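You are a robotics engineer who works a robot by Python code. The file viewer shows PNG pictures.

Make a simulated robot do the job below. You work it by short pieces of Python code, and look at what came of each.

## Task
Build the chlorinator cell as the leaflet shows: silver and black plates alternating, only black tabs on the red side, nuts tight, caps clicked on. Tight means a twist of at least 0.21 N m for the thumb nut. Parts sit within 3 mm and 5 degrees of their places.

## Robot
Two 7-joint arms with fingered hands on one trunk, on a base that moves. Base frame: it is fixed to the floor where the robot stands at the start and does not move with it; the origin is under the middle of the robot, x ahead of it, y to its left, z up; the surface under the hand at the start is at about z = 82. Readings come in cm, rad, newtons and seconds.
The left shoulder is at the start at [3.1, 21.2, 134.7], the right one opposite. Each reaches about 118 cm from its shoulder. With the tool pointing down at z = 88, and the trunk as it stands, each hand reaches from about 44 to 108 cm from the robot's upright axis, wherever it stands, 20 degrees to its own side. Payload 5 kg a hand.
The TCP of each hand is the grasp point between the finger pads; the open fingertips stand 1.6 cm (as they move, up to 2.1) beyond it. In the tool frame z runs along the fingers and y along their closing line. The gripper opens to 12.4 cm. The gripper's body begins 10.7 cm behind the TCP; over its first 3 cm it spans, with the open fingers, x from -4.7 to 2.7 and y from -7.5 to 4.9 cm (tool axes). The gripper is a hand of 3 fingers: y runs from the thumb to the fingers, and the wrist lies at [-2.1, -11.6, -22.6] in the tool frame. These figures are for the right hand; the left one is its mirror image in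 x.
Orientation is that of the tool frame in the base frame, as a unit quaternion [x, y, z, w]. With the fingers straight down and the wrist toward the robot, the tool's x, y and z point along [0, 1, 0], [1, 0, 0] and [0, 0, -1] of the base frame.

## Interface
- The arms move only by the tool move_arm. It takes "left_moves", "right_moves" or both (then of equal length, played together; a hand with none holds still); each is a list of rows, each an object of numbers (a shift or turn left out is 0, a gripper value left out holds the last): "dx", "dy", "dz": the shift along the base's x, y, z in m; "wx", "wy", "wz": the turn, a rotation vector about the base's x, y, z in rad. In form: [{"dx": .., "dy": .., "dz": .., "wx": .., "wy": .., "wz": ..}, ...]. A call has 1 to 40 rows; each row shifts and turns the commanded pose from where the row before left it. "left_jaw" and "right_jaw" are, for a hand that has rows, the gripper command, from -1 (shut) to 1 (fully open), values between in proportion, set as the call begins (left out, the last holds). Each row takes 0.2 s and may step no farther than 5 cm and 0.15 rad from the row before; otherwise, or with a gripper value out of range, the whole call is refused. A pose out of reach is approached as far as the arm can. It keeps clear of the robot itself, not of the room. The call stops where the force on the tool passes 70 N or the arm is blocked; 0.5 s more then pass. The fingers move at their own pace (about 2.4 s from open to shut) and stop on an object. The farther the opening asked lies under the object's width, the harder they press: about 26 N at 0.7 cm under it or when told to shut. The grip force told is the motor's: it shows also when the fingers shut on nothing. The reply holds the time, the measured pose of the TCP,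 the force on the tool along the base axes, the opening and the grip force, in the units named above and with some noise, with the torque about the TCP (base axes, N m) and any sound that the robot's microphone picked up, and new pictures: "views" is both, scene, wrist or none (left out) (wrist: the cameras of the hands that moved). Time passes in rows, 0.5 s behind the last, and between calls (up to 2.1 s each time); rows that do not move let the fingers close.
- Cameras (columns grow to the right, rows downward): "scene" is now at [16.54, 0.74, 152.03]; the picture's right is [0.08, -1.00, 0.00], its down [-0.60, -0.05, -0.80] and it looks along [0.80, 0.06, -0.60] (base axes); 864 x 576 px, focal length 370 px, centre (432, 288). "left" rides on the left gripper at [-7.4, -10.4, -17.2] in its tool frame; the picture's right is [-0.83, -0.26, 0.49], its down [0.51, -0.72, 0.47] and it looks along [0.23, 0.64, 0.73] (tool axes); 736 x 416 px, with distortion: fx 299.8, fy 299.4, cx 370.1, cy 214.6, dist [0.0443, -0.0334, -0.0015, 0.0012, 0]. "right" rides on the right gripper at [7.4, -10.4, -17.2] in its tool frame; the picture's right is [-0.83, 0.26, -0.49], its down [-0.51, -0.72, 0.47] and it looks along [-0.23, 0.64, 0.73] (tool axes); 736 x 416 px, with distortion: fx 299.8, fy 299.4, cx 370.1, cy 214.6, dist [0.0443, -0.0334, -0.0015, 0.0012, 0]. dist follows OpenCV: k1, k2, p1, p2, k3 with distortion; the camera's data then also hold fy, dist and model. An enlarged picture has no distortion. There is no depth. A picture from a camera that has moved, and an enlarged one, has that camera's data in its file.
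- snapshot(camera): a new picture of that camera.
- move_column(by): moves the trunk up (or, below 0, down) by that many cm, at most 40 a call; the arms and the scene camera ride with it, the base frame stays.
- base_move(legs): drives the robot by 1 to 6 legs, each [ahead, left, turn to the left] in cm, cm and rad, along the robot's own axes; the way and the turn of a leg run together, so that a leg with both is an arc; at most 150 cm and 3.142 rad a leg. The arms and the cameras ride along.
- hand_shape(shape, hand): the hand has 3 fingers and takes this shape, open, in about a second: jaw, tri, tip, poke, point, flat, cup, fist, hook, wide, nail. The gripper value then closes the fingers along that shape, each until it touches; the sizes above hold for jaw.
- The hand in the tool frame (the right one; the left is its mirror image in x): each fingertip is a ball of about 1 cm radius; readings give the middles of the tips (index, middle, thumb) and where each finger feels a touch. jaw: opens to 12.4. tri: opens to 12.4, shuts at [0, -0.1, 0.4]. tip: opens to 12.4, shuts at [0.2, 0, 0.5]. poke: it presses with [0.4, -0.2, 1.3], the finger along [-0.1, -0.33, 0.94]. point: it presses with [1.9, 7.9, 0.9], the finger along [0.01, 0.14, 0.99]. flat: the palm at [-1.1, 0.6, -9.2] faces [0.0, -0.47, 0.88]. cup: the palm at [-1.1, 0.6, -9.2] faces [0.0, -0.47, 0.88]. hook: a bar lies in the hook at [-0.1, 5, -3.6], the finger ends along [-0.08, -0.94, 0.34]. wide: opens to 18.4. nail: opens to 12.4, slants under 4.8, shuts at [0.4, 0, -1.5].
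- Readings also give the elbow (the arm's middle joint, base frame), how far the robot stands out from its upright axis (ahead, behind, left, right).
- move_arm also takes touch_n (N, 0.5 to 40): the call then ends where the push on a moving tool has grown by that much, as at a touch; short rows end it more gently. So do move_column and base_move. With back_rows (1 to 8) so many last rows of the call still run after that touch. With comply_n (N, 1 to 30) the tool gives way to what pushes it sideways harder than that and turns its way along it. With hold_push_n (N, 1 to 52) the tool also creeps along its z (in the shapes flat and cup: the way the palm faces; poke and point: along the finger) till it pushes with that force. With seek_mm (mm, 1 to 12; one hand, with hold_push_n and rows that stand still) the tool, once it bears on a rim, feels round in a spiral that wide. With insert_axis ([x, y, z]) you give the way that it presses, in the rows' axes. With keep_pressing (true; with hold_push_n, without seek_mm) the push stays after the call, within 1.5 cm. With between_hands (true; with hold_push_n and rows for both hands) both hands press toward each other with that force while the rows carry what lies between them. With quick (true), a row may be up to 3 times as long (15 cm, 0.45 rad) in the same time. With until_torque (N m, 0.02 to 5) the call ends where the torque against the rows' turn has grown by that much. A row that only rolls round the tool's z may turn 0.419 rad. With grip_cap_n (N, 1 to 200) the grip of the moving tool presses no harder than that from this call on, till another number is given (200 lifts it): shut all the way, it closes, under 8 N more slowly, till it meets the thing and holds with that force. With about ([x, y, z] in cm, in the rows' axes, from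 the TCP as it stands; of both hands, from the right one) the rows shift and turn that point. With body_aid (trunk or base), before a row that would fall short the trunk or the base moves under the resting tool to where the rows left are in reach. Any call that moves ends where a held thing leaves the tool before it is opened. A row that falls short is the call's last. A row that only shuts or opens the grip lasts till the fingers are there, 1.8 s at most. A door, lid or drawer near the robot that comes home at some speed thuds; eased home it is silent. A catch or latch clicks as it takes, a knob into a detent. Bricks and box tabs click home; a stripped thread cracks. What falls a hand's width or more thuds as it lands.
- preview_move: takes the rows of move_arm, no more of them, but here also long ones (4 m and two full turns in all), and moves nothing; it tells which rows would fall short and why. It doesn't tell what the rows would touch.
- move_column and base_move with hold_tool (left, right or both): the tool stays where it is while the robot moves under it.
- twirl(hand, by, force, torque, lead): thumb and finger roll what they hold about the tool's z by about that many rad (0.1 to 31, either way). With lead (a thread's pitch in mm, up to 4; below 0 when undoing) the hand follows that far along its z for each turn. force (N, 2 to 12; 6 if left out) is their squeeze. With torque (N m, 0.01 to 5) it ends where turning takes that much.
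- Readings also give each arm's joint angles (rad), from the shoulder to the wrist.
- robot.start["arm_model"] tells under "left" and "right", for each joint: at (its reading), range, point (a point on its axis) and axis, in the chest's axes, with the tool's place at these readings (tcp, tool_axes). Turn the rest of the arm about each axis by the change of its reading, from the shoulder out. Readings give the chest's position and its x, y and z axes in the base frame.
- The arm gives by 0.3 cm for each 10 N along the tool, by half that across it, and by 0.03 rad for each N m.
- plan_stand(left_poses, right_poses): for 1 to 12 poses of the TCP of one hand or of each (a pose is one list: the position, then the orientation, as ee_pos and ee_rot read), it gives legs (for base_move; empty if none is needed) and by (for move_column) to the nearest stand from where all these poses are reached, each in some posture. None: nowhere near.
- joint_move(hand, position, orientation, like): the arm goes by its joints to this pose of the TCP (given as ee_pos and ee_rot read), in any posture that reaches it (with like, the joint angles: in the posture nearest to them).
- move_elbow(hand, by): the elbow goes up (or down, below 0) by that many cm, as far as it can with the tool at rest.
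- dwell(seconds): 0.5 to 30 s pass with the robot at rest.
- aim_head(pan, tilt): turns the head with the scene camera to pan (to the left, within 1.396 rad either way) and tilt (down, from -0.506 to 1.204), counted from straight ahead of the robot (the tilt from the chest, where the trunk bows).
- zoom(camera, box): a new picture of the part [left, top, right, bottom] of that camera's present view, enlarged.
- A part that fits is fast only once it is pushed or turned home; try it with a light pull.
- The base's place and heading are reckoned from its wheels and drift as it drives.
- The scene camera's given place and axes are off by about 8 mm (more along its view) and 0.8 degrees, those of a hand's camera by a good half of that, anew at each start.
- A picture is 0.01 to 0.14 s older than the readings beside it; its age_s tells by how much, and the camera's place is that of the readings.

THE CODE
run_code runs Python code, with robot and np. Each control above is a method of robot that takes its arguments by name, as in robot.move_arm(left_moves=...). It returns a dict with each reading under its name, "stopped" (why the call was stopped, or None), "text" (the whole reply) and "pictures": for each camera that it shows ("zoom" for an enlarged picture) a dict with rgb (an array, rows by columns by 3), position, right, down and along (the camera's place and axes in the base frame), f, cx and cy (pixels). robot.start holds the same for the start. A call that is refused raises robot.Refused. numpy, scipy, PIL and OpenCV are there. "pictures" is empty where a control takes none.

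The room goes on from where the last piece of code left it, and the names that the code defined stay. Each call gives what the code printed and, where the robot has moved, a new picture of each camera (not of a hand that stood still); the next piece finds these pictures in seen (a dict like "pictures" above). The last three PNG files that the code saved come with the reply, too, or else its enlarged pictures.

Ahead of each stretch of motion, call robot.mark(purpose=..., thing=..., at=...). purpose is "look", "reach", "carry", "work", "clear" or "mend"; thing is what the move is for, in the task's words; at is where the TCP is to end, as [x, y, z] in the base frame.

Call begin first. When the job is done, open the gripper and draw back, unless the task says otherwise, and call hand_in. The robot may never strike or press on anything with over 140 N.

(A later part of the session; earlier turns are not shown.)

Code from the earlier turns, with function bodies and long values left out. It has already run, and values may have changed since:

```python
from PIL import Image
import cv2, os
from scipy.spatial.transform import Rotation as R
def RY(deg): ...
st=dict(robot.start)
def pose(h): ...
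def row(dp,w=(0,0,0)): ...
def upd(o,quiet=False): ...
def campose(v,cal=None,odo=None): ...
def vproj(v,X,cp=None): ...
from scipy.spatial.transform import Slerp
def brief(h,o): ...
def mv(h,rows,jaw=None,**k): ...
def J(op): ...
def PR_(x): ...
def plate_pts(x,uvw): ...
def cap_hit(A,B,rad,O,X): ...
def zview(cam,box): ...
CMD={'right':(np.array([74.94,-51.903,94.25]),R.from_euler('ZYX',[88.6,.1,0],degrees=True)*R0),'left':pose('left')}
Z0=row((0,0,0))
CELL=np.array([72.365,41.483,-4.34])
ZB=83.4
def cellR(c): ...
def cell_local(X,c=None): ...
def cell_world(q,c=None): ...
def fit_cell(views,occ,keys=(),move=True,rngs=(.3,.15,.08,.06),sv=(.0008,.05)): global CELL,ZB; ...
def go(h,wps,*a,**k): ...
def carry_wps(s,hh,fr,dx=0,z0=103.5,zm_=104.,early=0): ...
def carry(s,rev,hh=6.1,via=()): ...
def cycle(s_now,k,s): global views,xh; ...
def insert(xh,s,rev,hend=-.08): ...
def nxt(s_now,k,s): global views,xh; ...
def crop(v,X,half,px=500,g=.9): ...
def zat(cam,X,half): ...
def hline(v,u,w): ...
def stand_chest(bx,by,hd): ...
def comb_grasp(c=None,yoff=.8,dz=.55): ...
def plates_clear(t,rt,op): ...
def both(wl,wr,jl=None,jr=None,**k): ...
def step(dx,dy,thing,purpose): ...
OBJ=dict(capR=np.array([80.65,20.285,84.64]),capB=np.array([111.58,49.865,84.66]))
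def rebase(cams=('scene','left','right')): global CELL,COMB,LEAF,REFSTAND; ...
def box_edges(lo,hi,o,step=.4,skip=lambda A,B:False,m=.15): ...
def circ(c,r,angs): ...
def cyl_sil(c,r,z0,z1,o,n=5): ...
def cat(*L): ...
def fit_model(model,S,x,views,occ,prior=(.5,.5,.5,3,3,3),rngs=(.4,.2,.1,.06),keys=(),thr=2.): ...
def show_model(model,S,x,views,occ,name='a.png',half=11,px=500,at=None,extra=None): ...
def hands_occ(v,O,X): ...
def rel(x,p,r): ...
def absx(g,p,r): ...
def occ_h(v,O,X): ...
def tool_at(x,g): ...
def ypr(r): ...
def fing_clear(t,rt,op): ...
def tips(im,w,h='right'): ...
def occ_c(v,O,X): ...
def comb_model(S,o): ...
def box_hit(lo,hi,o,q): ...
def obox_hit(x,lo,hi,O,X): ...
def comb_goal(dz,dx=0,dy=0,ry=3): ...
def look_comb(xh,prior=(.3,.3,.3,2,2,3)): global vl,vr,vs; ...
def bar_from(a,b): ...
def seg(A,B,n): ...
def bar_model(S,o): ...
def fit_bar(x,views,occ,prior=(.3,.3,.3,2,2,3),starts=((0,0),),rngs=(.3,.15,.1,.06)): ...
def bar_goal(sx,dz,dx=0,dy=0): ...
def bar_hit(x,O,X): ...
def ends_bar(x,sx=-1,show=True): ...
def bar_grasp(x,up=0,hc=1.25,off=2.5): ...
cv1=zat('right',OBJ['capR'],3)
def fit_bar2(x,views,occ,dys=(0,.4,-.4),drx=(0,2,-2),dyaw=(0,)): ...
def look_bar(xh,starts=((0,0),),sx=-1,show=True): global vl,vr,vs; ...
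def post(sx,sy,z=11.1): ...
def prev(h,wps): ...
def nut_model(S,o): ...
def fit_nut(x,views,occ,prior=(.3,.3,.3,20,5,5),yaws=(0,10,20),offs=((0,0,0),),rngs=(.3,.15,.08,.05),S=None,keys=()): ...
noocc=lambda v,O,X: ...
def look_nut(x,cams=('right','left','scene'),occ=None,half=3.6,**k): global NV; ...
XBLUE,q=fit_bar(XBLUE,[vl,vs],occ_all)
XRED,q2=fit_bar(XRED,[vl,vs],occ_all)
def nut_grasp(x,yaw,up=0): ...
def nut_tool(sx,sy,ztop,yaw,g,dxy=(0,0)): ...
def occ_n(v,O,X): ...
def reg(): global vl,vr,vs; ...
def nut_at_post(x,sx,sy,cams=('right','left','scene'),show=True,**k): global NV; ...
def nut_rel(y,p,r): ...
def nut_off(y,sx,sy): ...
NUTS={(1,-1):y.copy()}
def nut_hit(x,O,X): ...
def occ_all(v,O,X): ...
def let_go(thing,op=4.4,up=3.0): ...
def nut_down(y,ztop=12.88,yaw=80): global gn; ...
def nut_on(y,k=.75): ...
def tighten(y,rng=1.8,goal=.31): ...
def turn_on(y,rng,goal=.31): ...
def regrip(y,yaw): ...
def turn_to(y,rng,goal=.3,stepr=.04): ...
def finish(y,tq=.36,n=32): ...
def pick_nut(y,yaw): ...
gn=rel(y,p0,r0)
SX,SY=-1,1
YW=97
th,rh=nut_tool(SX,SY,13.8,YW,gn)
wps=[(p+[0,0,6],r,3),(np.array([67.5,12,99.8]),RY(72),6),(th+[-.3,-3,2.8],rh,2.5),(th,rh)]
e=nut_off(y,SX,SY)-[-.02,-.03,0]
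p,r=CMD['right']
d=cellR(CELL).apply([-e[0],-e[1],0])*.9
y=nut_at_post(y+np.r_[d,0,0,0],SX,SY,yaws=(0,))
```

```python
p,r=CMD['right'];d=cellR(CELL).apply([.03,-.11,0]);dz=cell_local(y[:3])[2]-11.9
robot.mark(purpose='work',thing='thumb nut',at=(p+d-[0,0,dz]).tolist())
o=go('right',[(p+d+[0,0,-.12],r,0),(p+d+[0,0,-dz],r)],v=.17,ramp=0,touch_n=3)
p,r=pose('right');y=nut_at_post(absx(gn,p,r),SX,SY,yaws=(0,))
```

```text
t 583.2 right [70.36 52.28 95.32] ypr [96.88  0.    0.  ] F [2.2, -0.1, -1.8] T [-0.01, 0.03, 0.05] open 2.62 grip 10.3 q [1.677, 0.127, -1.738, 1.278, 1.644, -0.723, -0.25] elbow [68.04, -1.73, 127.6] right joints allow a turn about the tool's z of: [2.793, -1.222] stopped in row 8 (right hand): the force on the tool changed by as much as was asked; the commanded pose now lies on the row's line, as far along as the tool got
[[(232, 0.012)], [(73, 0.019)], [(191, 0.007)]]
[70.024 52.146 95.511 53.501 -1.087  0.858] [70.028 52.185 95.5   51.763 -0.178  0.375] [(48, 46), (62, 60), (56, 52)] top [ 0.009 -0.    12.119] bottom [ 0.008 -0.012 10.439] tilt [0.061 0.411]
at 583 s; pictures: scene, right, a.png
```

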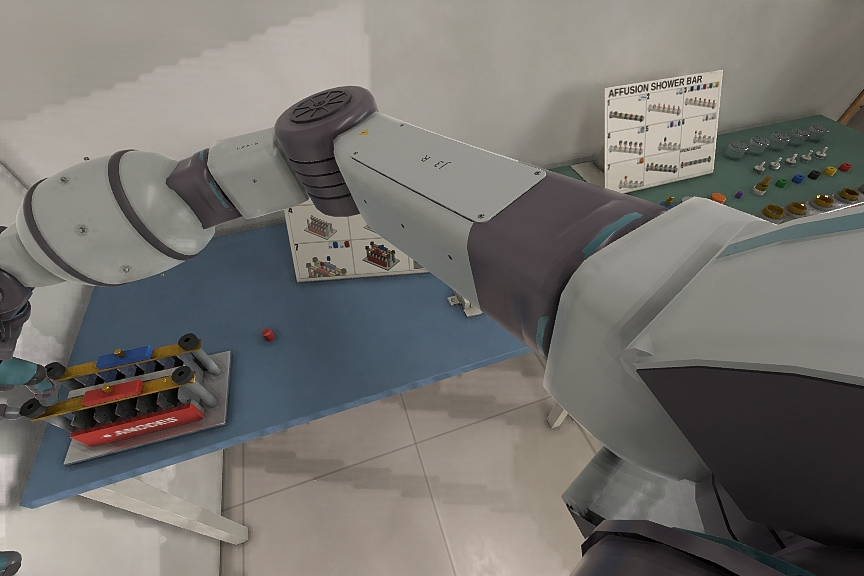

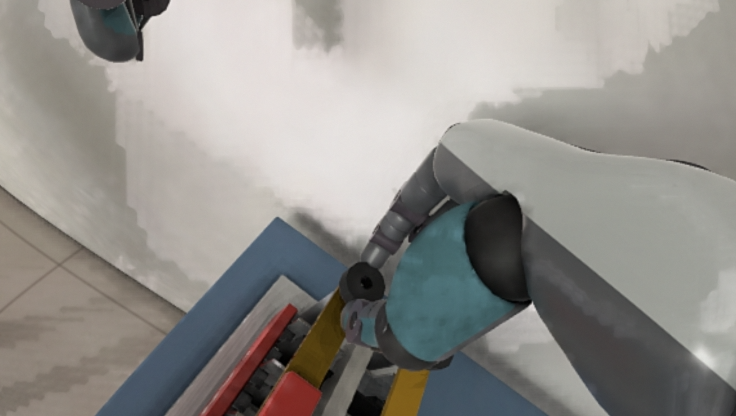

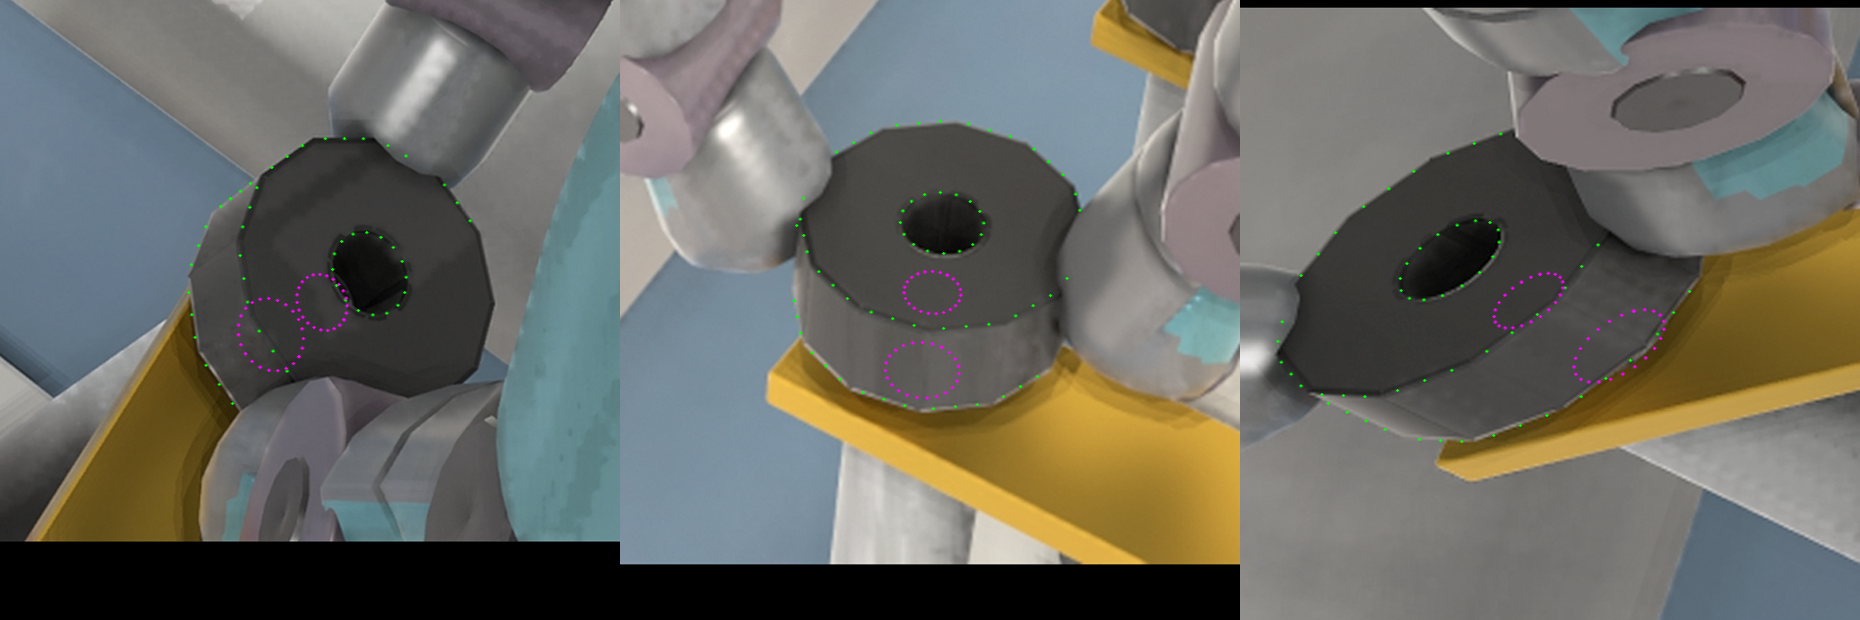

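```python
p,r=pose('right');t=np.r_[y[:2],y[2]-.03]-r.apply([.06,-.1,0]);print(t-p)
robot.mark(purpose='work',thing='thumb nut',at=(t-[0,0,.45]).tolist())
o=mv('right',[Z0,Z0,row((t-p)*.8,[0,0,0])],J(3.3))
o=upd(robot.twirl(hand='right',by=18.3,lead=1.6),True);brief('right',o);CMD['right']=pose('right')
y=nut_at_post(y-[0,0,.52,0,0,0],SX,SY,yaws=(0,10,20));print(st['right_fingertips'])
```

```text
[-0.284  0.011  0.15 ]
t 585.0 right [69.84 52.18 95.6 ] ypr [96.88  0.    0.  ] F [-0.2, 0.7, -0.3] T [0.0, 0.0, -0.01] open 3.17 grip 0.0 q [1.681, 0.129, -1.74, 1.29, 1.635, -0.721, -0.236] elbow [68.01, -1.73, 127.98] right joints allow a turn about the tool's z of: [2.793, -1.222]
t 652.7 right [69.75 52.2  94.97] ypr [96.54 -0.13  0.34] F [-0.5, 0.1, 0.4] T [-0.01, 0.0, 0.01] open 3.35 grip 0.1 q [1.66, 0.133, -1.721, 1.285, 1.621, -0.73, -0.239] elbow [67.9, -1.53, 126.73] fingers rolled: 18.291 strokes: 26
[[(234, 0.011)], [(71, 0.032)], [(194, 0.006)]]
[70.028 52.185 94.98  51.763 -0.178  0.375] [70.015 52.162 95.009 46.696 -0.117  0.362] [(39, 38), (72, 70), (58, 55)] top [-0.002 -0.024 11.628] bottom [-0.006 -0.034  9.948] tilt [0.136 0.356]
[[0.02, 2.67, 0.42], [-1.22, -0.41, -5.72], [0.01, -2.76, 0.28]]
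at 653 s; pictures: scene, right, a.png
```

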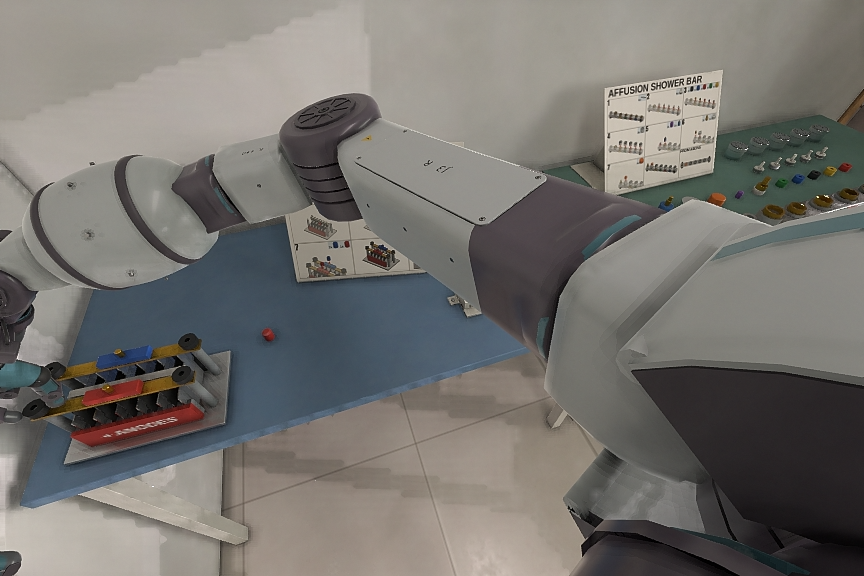

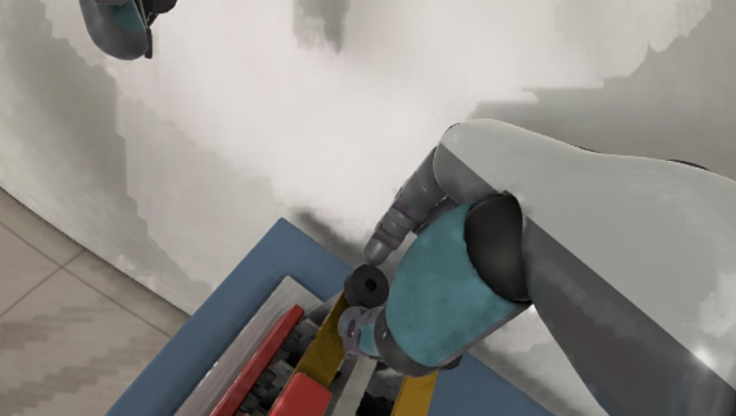

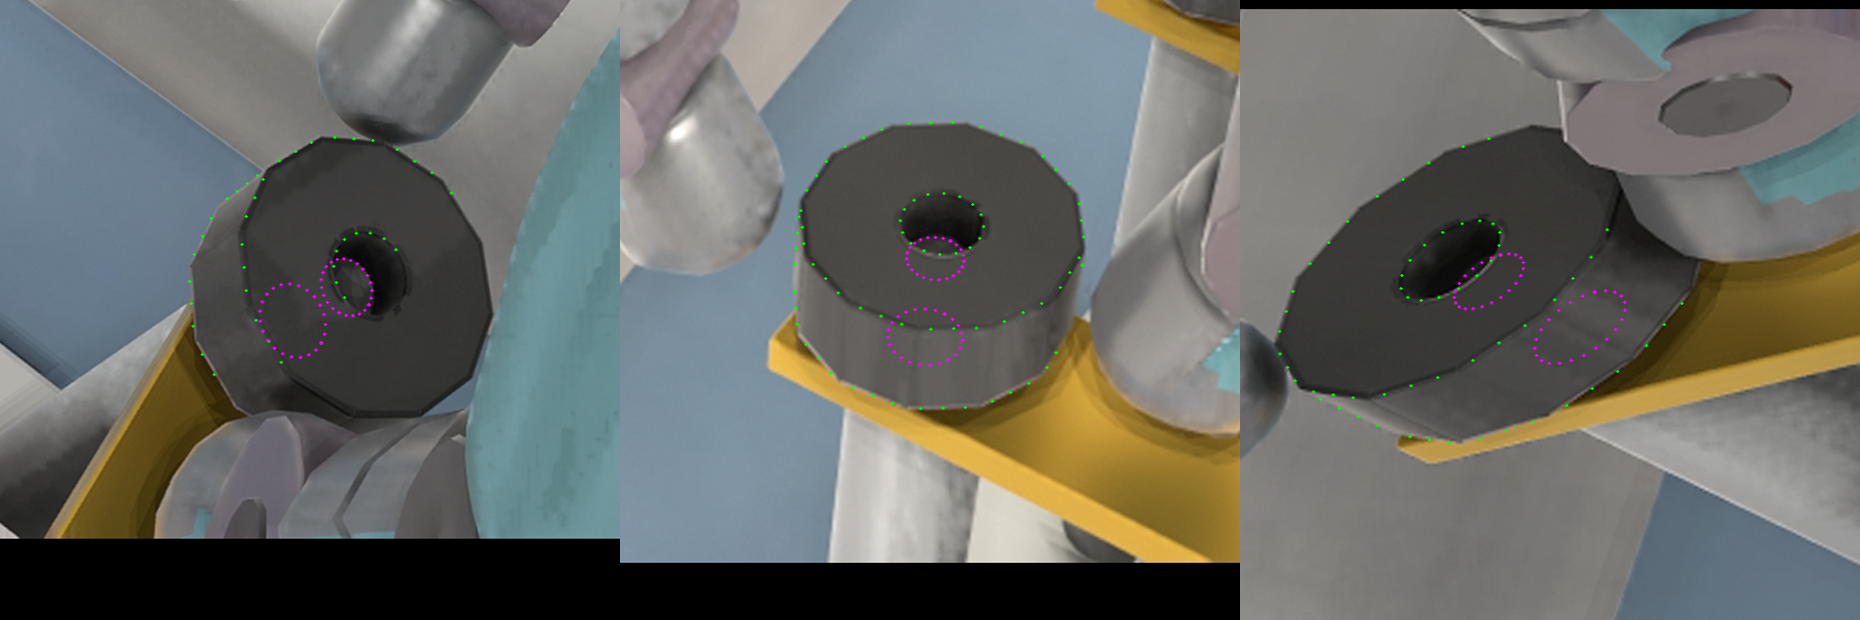

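```python
o=upd(robot.twirl(hand='right',by=1.5,lead=.5),True);brief('right',o);CMD['right']=pose('right')
y=finish(y,n=35)
```

```text
t 660.0 right [69.76 52.17 94.94] ypr [96.54 -0.13  0.34] F [1.3, 0.8, -0.3] T [0.02, 0.05, 0.0] open 3.13 grip 0.0 q [1.66, 0.134, -1.721, 1.285, 1.621, -0.73, -0.241] elbow [67.9, -1.53, 126.73] fingers rolled: 1.152 strokes: 2 stopped: it turns too hard, or the strokes slip, at about 0.27 N m
t 661.2 right [70.21 52.12 94.89] ypr [96.54 -0.13  0.34] F [-1.9, -0.3, -0.5] T [0.04, 0.05, 0.0] open 2.34 grip 25.9 q [1.656, 0.133, -1.716, 1.276, 1.627, -0.733, -0.25] elbow [67.85, -2.2, 126.69] right joints allow a turn about the tool's z of: [2.793, -1.222]
[[0.36, 2.07, 0.53], [-1.33, -0.49, -6.49], [-0.1, -2.27, 0.26]] [[0.23, 1.51, 0.46], None, [0.21, -1.5, 0.36]]
[[(231, 0.012)], [(74, 0.034)], [(195, 0.007)]]
[70.015 52.162 95.009 46.696 -0.117  0.362] [70.001 52.142 95.026 70.174  0.015  0.486] [(47, 45), (56, 55), (52, 50)] top [-0.014 -0.045 11.645] bottom [-0.018 -0.059  9.965] tilt [0.143 0.465]
t 668.5 right [70.08 52.05 95.08] ypr [52.3  -0.07  0.15] F [1.6, 0.3, 0.3] T [0.02, 0.02, 0.32] open 2.13 grip 25.6 q [1.717, 0.11, -1.815, 1.468, 0.913, -0.92, 1.087] elbow [67.61, -1.0, 129.44] right joints allow a turn about the tool's z of: [2.094, -2.094] stopped in row 24 (right hand): the torque grew by the amount asked; the commanded pose is now the measured one
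[[0.24, 1.96, 0.52], [-1.26, -0.28, -7.14], [0.14, -2.2, 0.23]] [[0.09, 1.42, 0.49], None, [0.15, -1.39, 0.32]]
[[(233, 0.012)], [(78, 0.013)], [(195, 0.007)]]
[70.001 52.142 95.026 70.174  0.015  0.486] [69.966 52.142 95.069 82.047 -1.807 -1.016] [(34, 33), (33, 32), (4, 3)] top [-0.049 -0.048 11.687] bottom [ 0.006 -0.022 10.009] tilt [-1.865 -0.904]
at 668 s; pictures: scene, right, a.png
```

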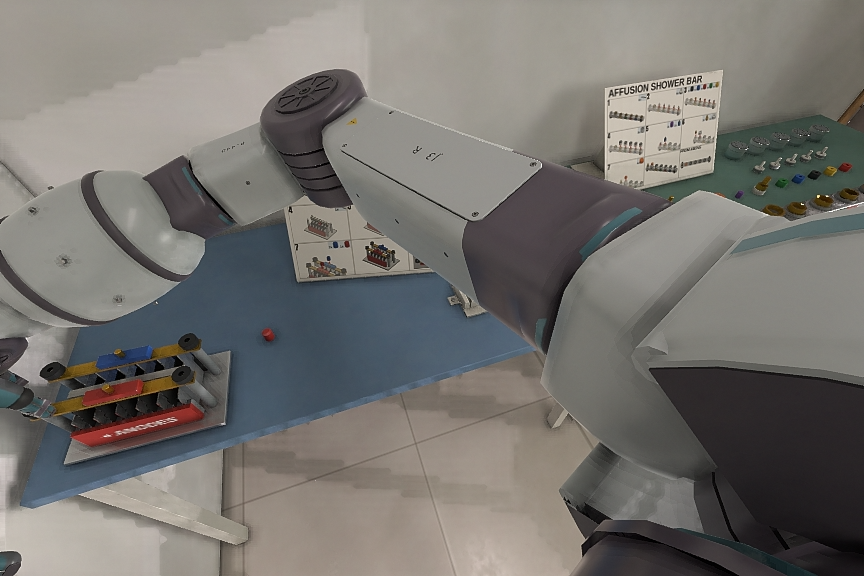

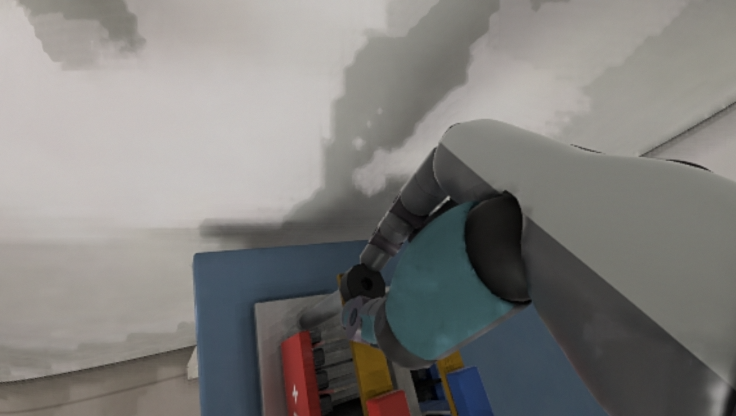

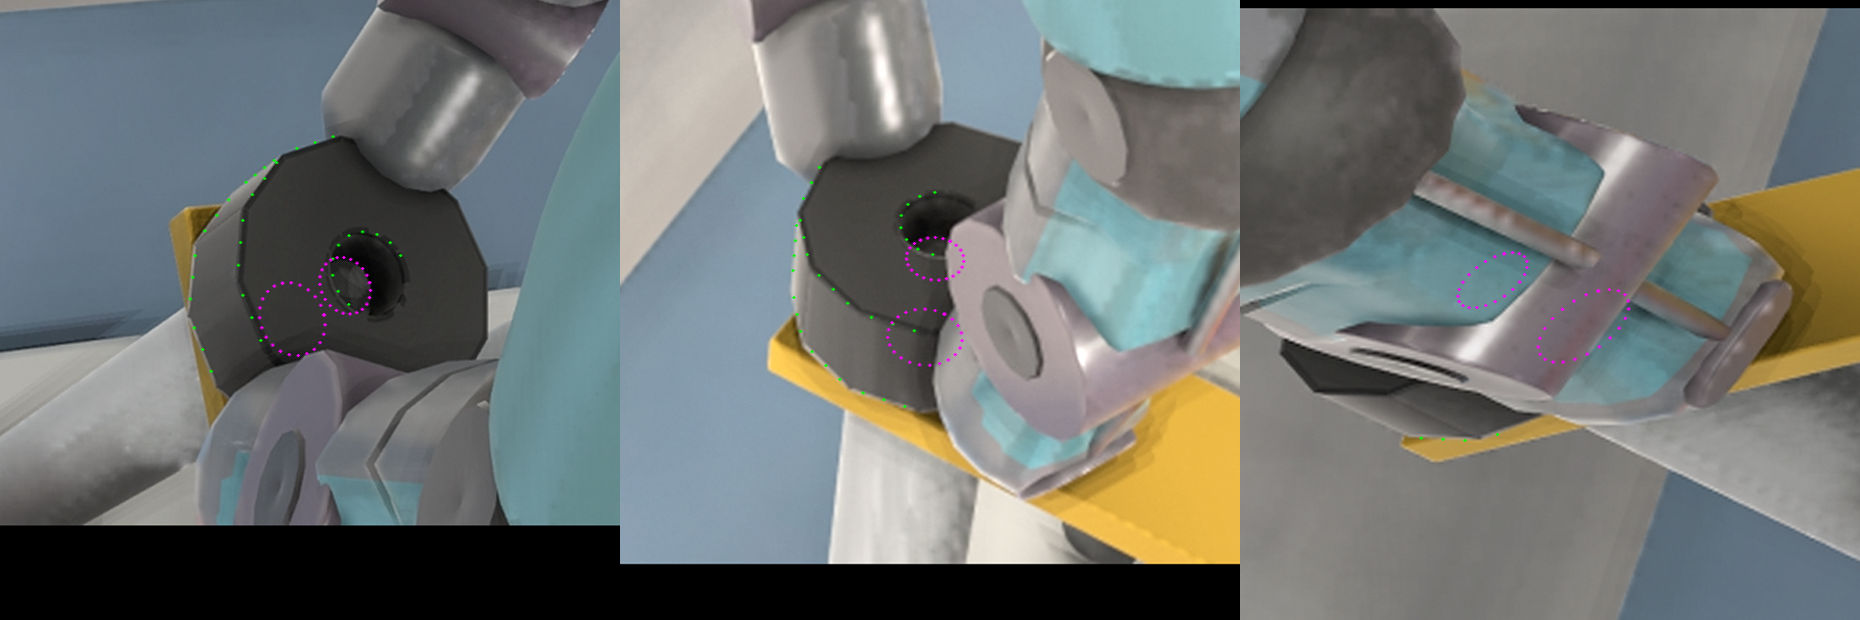

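```python
y[:3]=cell_world([-3.4,10.6,11.58]);y[4:]=0;NUTS[(SX,SY)]=y.copy()
KS=dict(r=1.0,rt=.62,hs=.4,h=2.35)
def cap_model(S,o):
    """origin: centre of the top face"""
    a0=np.arctan2(o[1],o[0]);an=np.linspace(0,2*np.pi,20,endpoint=False)
    return cat(circ([0,0,0],S['rt'],an),circ([0,0,-S['hs']],S['r'],a0+np.linspace(-1.7,1.7,14)),circ([0,0,-S['h']],S['r'],a0+np.linspace(-1.45,1.45,16)),cyl_sil([0,0],S['r'],-S['h']+.2,-S['hs']-.15,o,9))
def fit_cap(x,views,occ,prior=(.3,.3,.3,.01,5,5),rngs=(.3,.15,.08,.05),S=None,keys=(),offs=((0,0,0),)):
    res=[]
    for d in offs:
        x0=np.array(x,float);x0[:3]+=d;S1=dict(S or KS);y,q=fit_model(cap_model,S1,x0,views,occ,prior=prior,rngs=rngs,keys=keys,thr=1.5);res.append((sum(b for a,b in q),y,q,S1))
    b=max(res,key=lambda a:a[0]);return (b[1],b[2]) if not keys else b[1:]
c1=zat('scene',OBJ['capR'],4);c2=zat('left',OBJ['capR'],4)
xc,q,S=fit_cap(np.r_[OBJ['capR'],0,0,0],[cv1,c1,c2],noocc,prior=(.3,.3,.2,.01,.05,.05),keys=('r','rt','hs','h'));print(OBJ['capR'],xc,q,S)
show_model(cap_model,S,xc,[cv1,c1,c2],noocc,'b.png',half=2.6,px=520,at=xc[:3]-[0,0,1.2])
def q_(r): return r.as_quat().tolist()
for yw in(20,40,60):
    print(yw,robot.plan_stand(right_poses=[list(OBJ['capB']-[0,0,.5])+q_(RY(yw)),list(cell_world([3.4,0,13.5]))+q_(RY(80))])['text'])
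```

```text
[80.762 20.117 84.64 ] [80.724 20.126 84.672  0.     0.002 -0.001] [(45, 25), (68, 67), (67, 67)] {'r': 1.002284801957806, 'rt': 0.6206377098278211, 'hs': 0.3313640812915959, 'h': 2.4737938142877494}
20 legs: [[22.5, 7.5, 0.0]]
by: -10.0
40 legs: [[22.5, 7.5, 0.0]]
by: -10.0
60 legs: [[22.5, 0.0, 0.0]]
by: -20.0
at 668 s; pictures: scene, b.png
```

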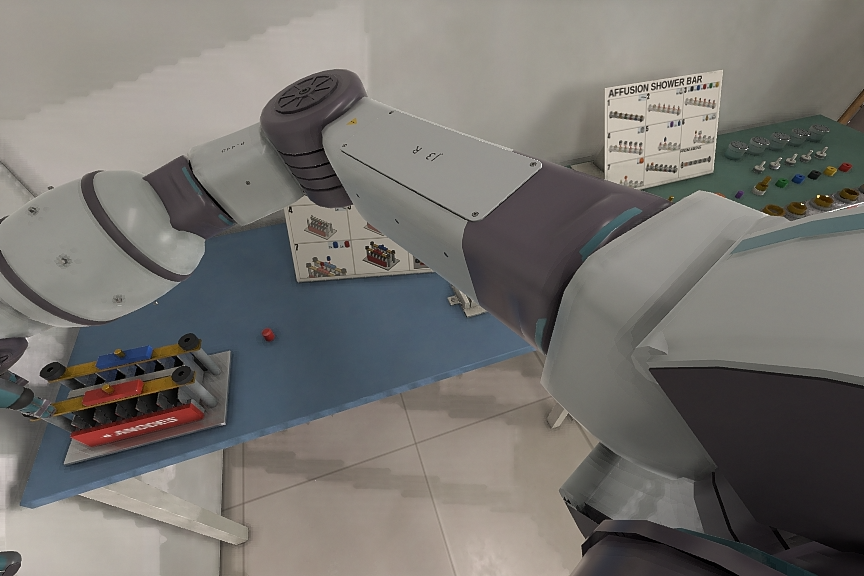

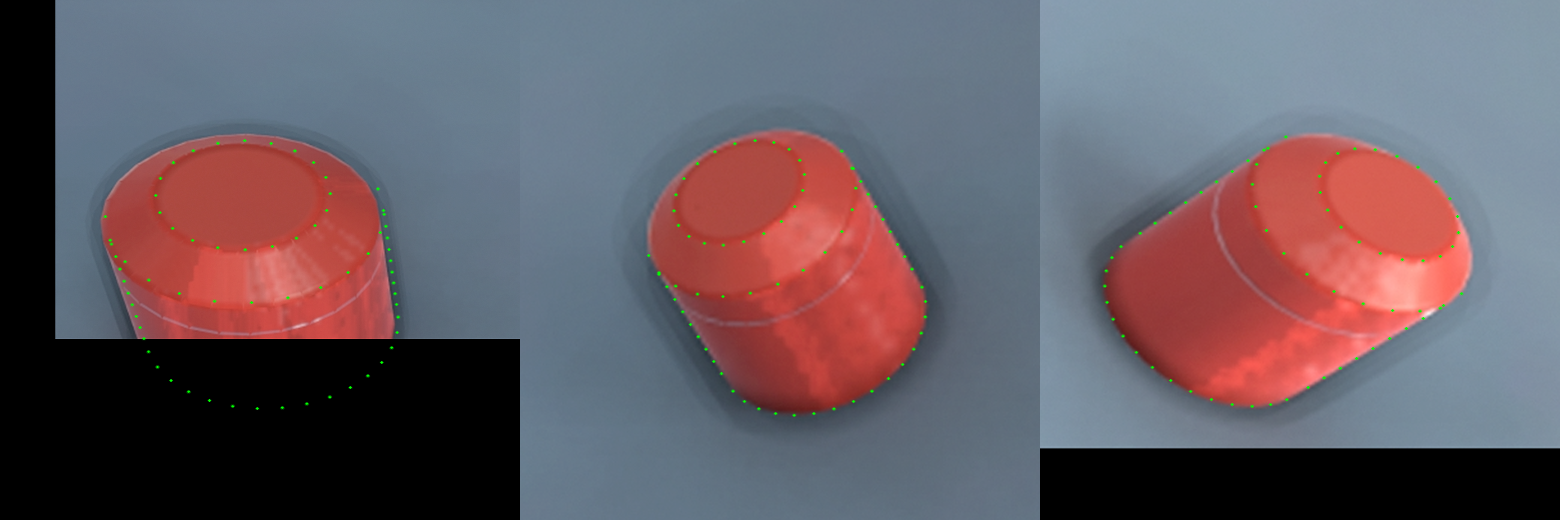

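```python
KS=dict(r=1.0,rt=.62,hs=.34,h=2.44);XCR=xc.copy();XCR[2]=84.68
def cap_grasp(x,yaw,up=0):
    rt=RY(yaw);return np.r_[x[:2],84.1+up]-rt.apply([.12,-.08,0]),rt
let_go('thumb nut',op=3.8)
tg,rg=cap_grasp(XCR,65)
p,r=CMD['right'];sl=Slerp([0,1],R.concatenate([r,rg]))
wps=[(p+[1,-4,1.6],sl(.1),3),(np.array([78,29,99.3]),sl(.7),4),(tg+[0,.5,11],rg,3),(tg+[0,0,3.3],rg)]
_=go('right',wps+[(tg,rg)],dry=True)
robot.mark(purpose='reach',thing='red cap',at=tg.tolist())
o=go('right',wps,v=3.8)
def look_cap(x,cams=('right','left','scene'),half=3.3,**k):
    global NV
    NV=[]
    for c in cams:
        try: NV.append(zat(c,x[:3]-[0,0,1],half*1.6))
        except Exception as e: print(c,'not seen')
    y,q=fit_cap(x,NV,occ_n,**k);print(np.array(x),y,q)
    show_model(cap_model,KS,y,NV,occ_n,'a.png',half=half,px=560,at=y[:3]-[0,0,1.1]);return y
y=look_cap(XCR,cams=('right',),prior=(.3,.3,.01,.01,.1,.1));print(st['right_fingertips'])
```

```text
t 670.9 right [70.07 52.11 98.08] ypr [51.72 -0.07  0.15] F [0.7, -0.8, 0.3] T [-0.01, 0.02, -0.01] open 3.76 grip 0.1 q [1.745, 0.119, -1.785, 1.489, 0.941, -0.958, 1.08] elbow [68.19, -1.02, 130.64] right joints allow a turn about the tool's z of: [2.094, -2.094]
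13 every row is in reach
right fingertips at the last pose, as now bent (base frame): [[82.1, 22.9, 83.5], [81.8, 19.2, 89.7], [79.5, 17.6, 83.6]]
t 673.9 right [80.85 20.03 87.35] ypr [64.35  0.06 -0.25] F [-0.7, 0.9, 0.0] T [0.0, -0.04, -0.01] open 3.78 grip 0.0 q [1.693, 0.724, -1.944, 1.73, 1.051, -0.543, 0.531] elbow [68.1, -30.13, 128.69] right joints allow a turn about the tool's z of: [2.618, -0.175]
   err [-0.017 -0.118 -0.05 ] [-0.161 -0.199 -0.654]
[80.724 20.126 84.68   0.     0.002 -0.001] [80.744 20.068 84.681  0.    -0.011  0.015] [(51, 51)]
[[0.1, 2.89, 0.44], [-1.3, -0.44, -5.7], [0.14, -2.89, 0.35]]
at 674 s; pictures: scene, right, a.png
```

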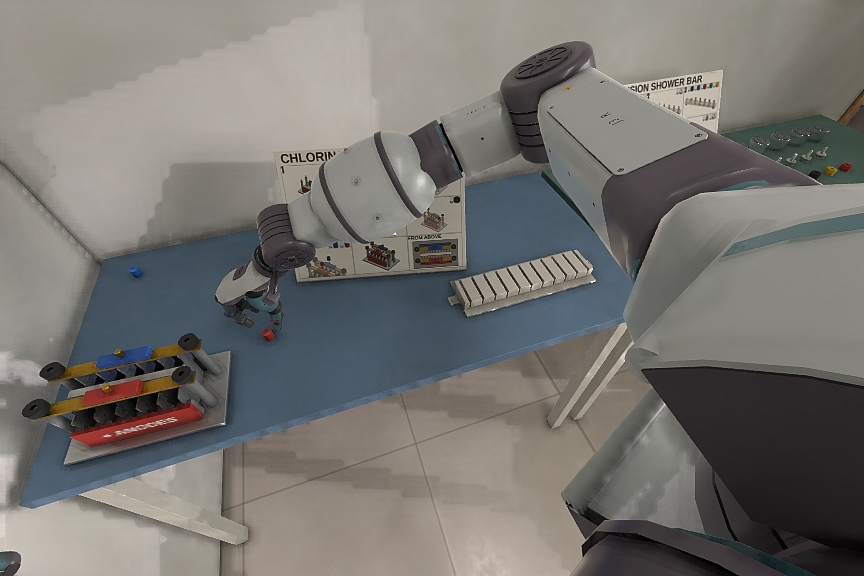

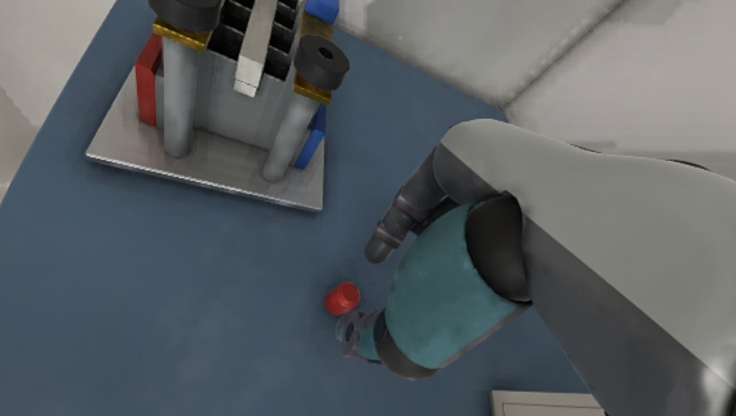

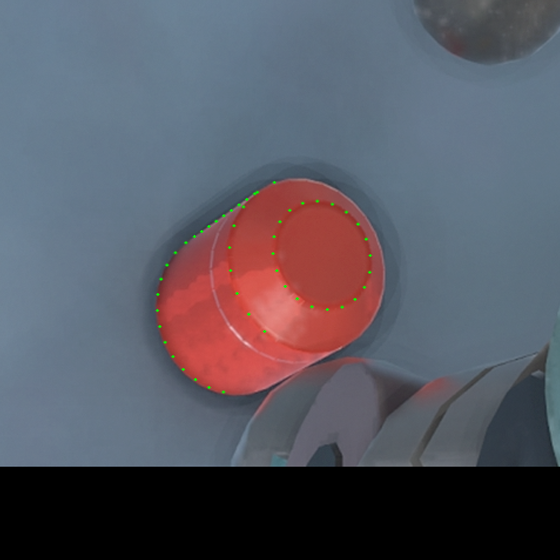

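```python
vl=zview('left',[350,40,640,290]);vs=zview('scene',[0,300,240,475]);print([fit_cell([v],occ_all,move=False) for v in(vl,vs)])
FIXED=[];XBLUE,q=fit_bar(XBLUE,[vl,vs],occ_all);XRED,q2=fit_bar(XRED,[vl,vs],occ_all)
for x in (XRED,XBLUE): print(cell_local(plate_pts(x,[[0,10.6,0],[0,-10.6,0],[0,0,3.15]])))
STUD={}
for nm,x in(('R',XRED),('B',XBLUE)):
    sv=[]
    for c,u in(('left',vl),('scene',vs)):
        v=zat(c,plate_pts(x,[0,0,2.5]),4);v['dv']=u['dv'].copy();sv.append(v)
    sm=lambda S,o: cat(circ([0,0,0],S['rt'],np.linspace(0,2*np.pi,20,endpoint=False)),cyl_sil([0,0],S['r'],-1.2,-.2,o,9),circ([0,0,-S['h']],S['r'],np.arctan2(o[1],o[0])+np.linspace(-1.3,1.3,12)))
    S=dict(rt=.36,r=.45,h=1.38);z,q=fit_model(sm,S,np.r_[plate_pts(x,[0,0,3.15]),0,0,0],sv,noocc,prior=(.2,.2,.2,.01,.05,.05),rngs=(.15,.08,.05),keys=('rt','r','h'));STUD[nm]=z[:3];print(nm,cell_local(z[:3]),q,S)
    STUD[nm+'im']=show_model(sm,S,z,sv,noocc,None,half=2,px=420,at=z[:3]-[0,0,.7])
Image.fromarray(np.hstack([STUD['Rim'],STUD['Bim']])).save('b.png')
FIXED=[XRED,XBLUE]
def pick_cap(y,yaw,cams=('right','left','scene')):
    tg,rg=cap_grasp(y,yaw,.05);e=pose('right')[0]-CMD['right'][0]
    o=go('right',[(tg-.4*e*[1,1,0],rg)],v=1.5,ramp=1)
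    if o['stopped'] or abs(o['right_contact_force'][2])>4: return None
    z=look_cap(y,cams=('right',),prior=(.3,.3,.01,.01,.1,.1));e=cap_grasp((y+z)/2,yaw,.05)[0]-pose('right')[0];print(e);e=e*(np.abs(e)>.1)*.7
    o=mv('right',[row(e,[0,0,0]),Z0,Z0,Z0],-1,grip_cap_n=10);CMD['right']=(CMD['right'][0]+e,rg)
    if st['right_finger_force']<7: o=mv('right',[Z0],-1)
    print(st['right_fingertips'],st.get('right_touch'))
    return look_cap(y,cams=cams,prior=(.3,.3,.1,.01,3,3))
y=pick_cap((y+XCR)/2,65)
```

```text
[[(248, 0.012)], [(193, 0.006)]]
[[ -3.163  10.688   9.29 ]
 [ -3.434 -10.507   9.656]
 [ -3.3     0.145  12.623]]
[[  3.585  10.593   9.318]
 [  3.607 -10.607   9.214]
 [  3.596  -0.023  12.416]]
R [-3.302  0.085 12.628] [(49, 47), (46, 42)] {'rt': 0.4061858113025969, 'r': 0.4940301632312241, 'h': 1.353844128452592}
B [ 3.445 -0.051 12.485] [(49, 49), (50, 47)] {'rt': 0.4915762982835101, 'r': 0.4734924116289446, 'h': 1.2925846469609414}
t 675.0 right [80.93 20.21 84.08] ypr [64.35  0.11 -0.03] F [-0.8, 0.3, -0.5] T [-0.03, -0.02, 0.01] open 3.78 grip 0.0 q [1.641, 0.707, -1.937, 1.689, 1.009, -0.518, 0.538] elbow [68.13, -29.46, 126.75] right joints allow a turn about the tool's z of: [2.793, -0.175]
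   err [ 0.049  0.06  -0.07 ] [-0.112  0.025 -0.654]
[80.734 20.097 84.68   0.    -0.005  0.007] [80.622 20.092 84.681  0.    -0.012  0.012] [(43, 43)]
[-0.11  -0.094  0.07 ]
t 677.3 right [80.73 20.3  84.08] ypr [64.35  0.09 -0.14] F [0.2, -0.4, 0.2] T [-0.01, 0.03, -0.01] open 1.47 grip 10.1 q [1.637, 0.707, -1.936, 1.691, 1.004, -0.52, 0.543] elbow [67.87, -29.49, 126.61] right joints allow a turn about the tool's z of: [2.793, -0.175]
[[0.29, 1.35, 0.5], [-1.32, -0.36, -7.01], [0.07, -2.11, 0.25]] [[0.13, 0.68, 0.37], None, [-0.01, -1.22, 0.31]]
[80.734 20.097 84.68   0.    -0.005  0.007] [80.682 19.966 84.701 -0.     0.85   0.914] [(29, 29), (45, 42), (37, 36)]
at 677 s; pictures: scene, right, b.png, a.png
```

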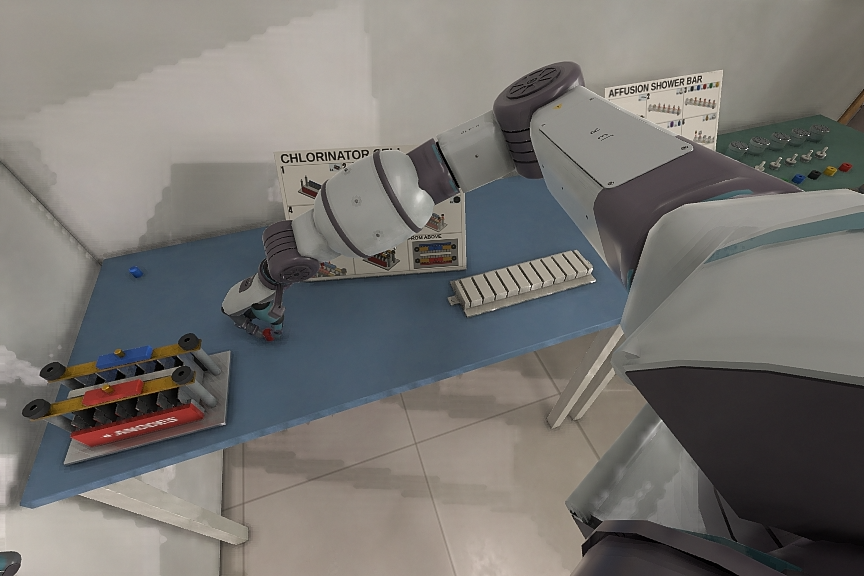

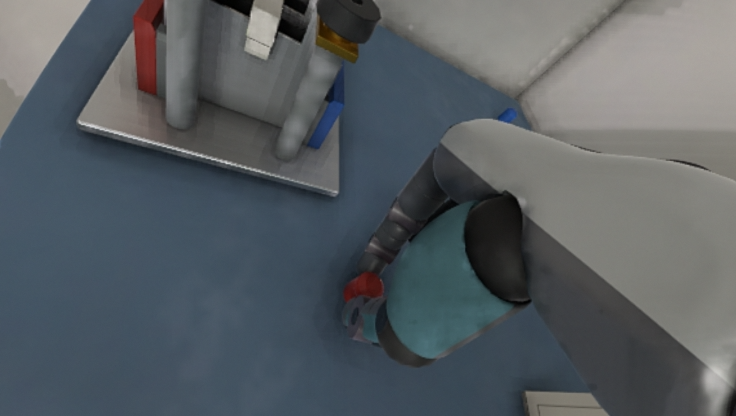

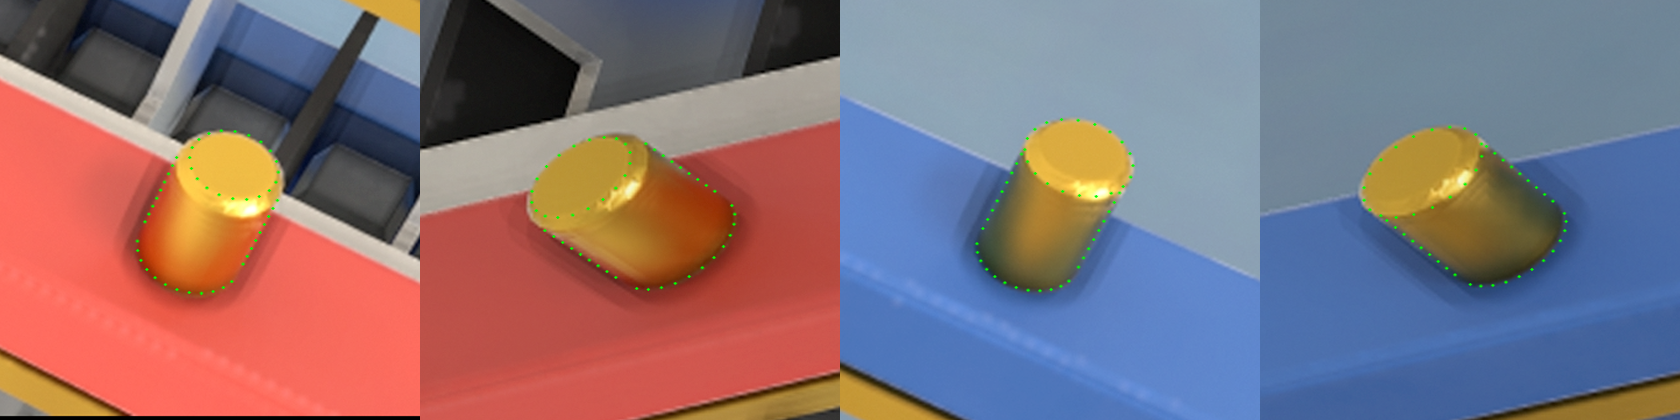

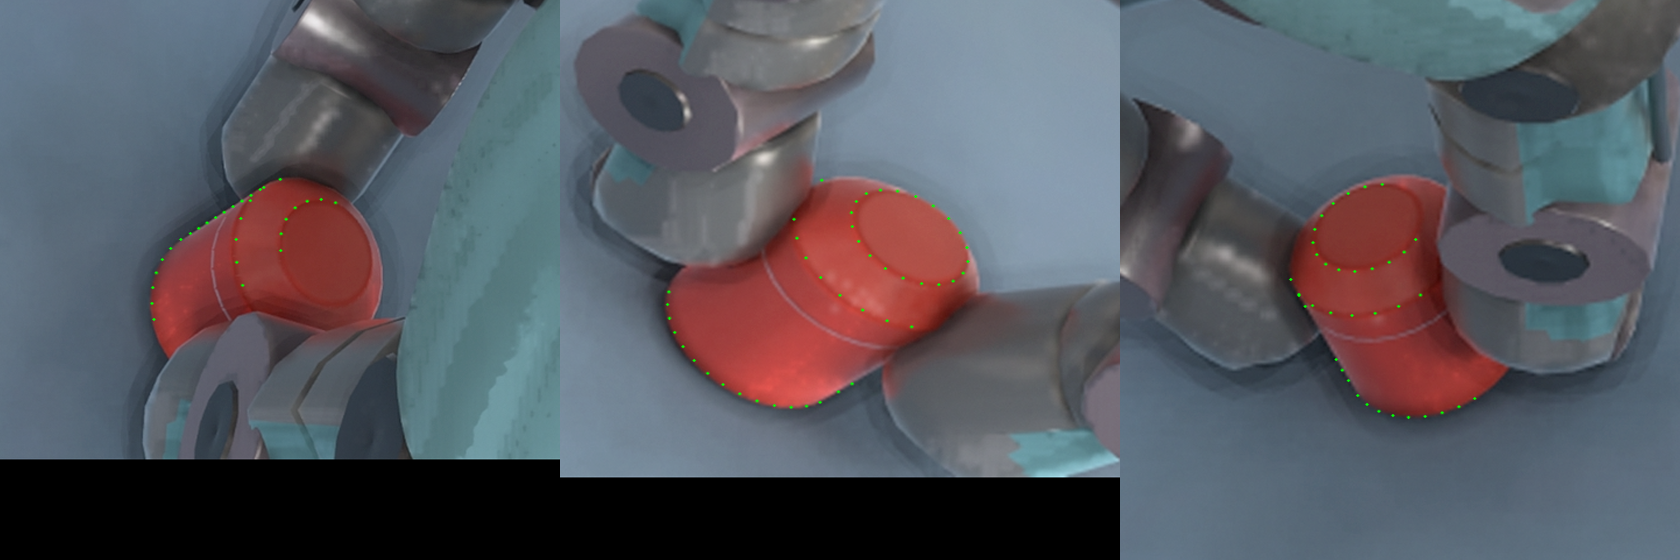

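```python
p0,r0=pose('right');y[2]=84.69;gc=rel(y,p0,r0);print(gc[0])
def cap_tool(S,ztop,yaw,g):
    rt=RY(yaw);return np.r_[S[:2],ZB+ztop]-rt.apply(g),rt
YW=82;th,rh=cap_tool(STUD['R'],16.0,YW,gc[0]);p,r=CMD['right']
wps=[(p+[0,0,6],r,3),(np.array([77.5,24.5,100.8]),RY(72),4),(th+[.8,-2,1.6],rh,1.6),(th,rh)]
_=go('right',wps+[(th-[0,0,2.4],rh)],dry=True)
robot.mark(purpose='carry',thing='red cap',at=(th-[0,0,2.3]).tolist())
o=go('right',wps,v=3.6,hold=1)
TS=dict(r=.495,rt=.41,h=1.4)
def stud_model(S,o):
    a0=np.arctan2(o[1],o[0]);return cat(cyl_sil([0,0],S['r'],-1.25,-.2,o,9),circ([0,0,-S['h']],S['r'],a0+np.linspace(-1.3,1.3,12)),circ([0,0,0],S['rt']+.02,a0+np.pi+np.linspace(-1.0,1.0,9)))
def cap_at(x,nm,fitstud=True,cams=('right','left','scene'),**k):
    global NV
    U=reg();NV=[]
    for c in cams:
        v=zat(c,(x[:3]+STUD[nm])/2-[0,0,.7],6);v['dv']=U[c]['dv'].copy();NV.append(v)
    y,q=fit_cap(x,NV,occ_n,**k);ax=PR_(y).apply([0,0,1])
    oc=lambda v,O,X: occ_n(v,O,X)|cap_hit(y[:3]-ax*.9,y[:3]-ax*1.7,1.15,O,X)
    if fitstud:
        z,q2=fit_model(stud_model,dict(TS),np.r_[STUD[nm],0,0,0],NV,oc,prior=(.15,.15,.15,.01,.05,.05),rngs=(.15,.08,.05));STUD[nm]=z[:3];print('stud',cell_local(z[:3]),q2)
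    c=cell_local(STUD[nm])*[1,1,0]
    print(np.array(x),y,q,'top',cell_local(y[:3])-c,'bottom',cell_local(y[:3]-ax*2.44)-c,'tilt',np.degrees(cellR(CELL).inv().apply(ax)[:2]))
    def studs(im,w):
        cp_=campose(w)
        for u in vproj(w,STUD[nm]+stud_model(TS,cp_[0]-STUD[nm])[0]): cv2.circle(im,tuple(np.round(u*16).astype(int)),16,(255,0,255),-1,cv2.LINE_AA,4)
    show_model(cap_model,KS,y,NV,occ_n,'a.png',half=3.6,px=620,at=(y[:3]+STUD[nm])/2-[0,0,.8],extra=studs);return y
p,r=pose('right');y=cap_at(absx(gc,p,r),'R');print(st['right_fingertips'])
```

```text
[-0.103 -0.322 -0.609]
11 every row is in reach
right fingertips at the last pose, as now bent (base frame): [[69.2, 43.6, 95.8], [70.5, 41.6, 103.3], [69.0, 40.1, 96.0]]
t 680.4 right [69.37 42.18 98.89] ypr [81.28  0.11 -0.01] F [-0.6, -0.4, -0.2] T [-0.01, 0.0, -0.01] open 1.48 grip 9.9 q [1.826, 0.346, -1.862, 1.663, 1.307, -0.668, 0.398] elbow [70.33, -11.91, 134.17] right joints allow a turn about the tool's z of: [2.793, -2.967]
   err [0.133 0.151 0.118] [-0.114  0.008 -0.718]
[[(229, 0.012)], [(92, 0.018)], [(187, 0.006)]]
stud [-3.296  0.086 12.66 ] [(18, 14), (32, 32), (33, 31)]
[69.423 41.847 99.5   16.934  0.881  1.042] [69.333 42.036 99.706 16.934  0.984  0.442] [(34, 34), (42, 38), (32, 27)] top [ 0.007  0.342 16.325] bottom [-0.026  0.374 13.885] tilt [ 0.77  -0.754]
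[[0.29, 1.35, 0.5], [-1.27, -0.3, -7.1], [0.1, -2.01, 0.28]]
at 680 s; pictures: scene, right, a.png
```

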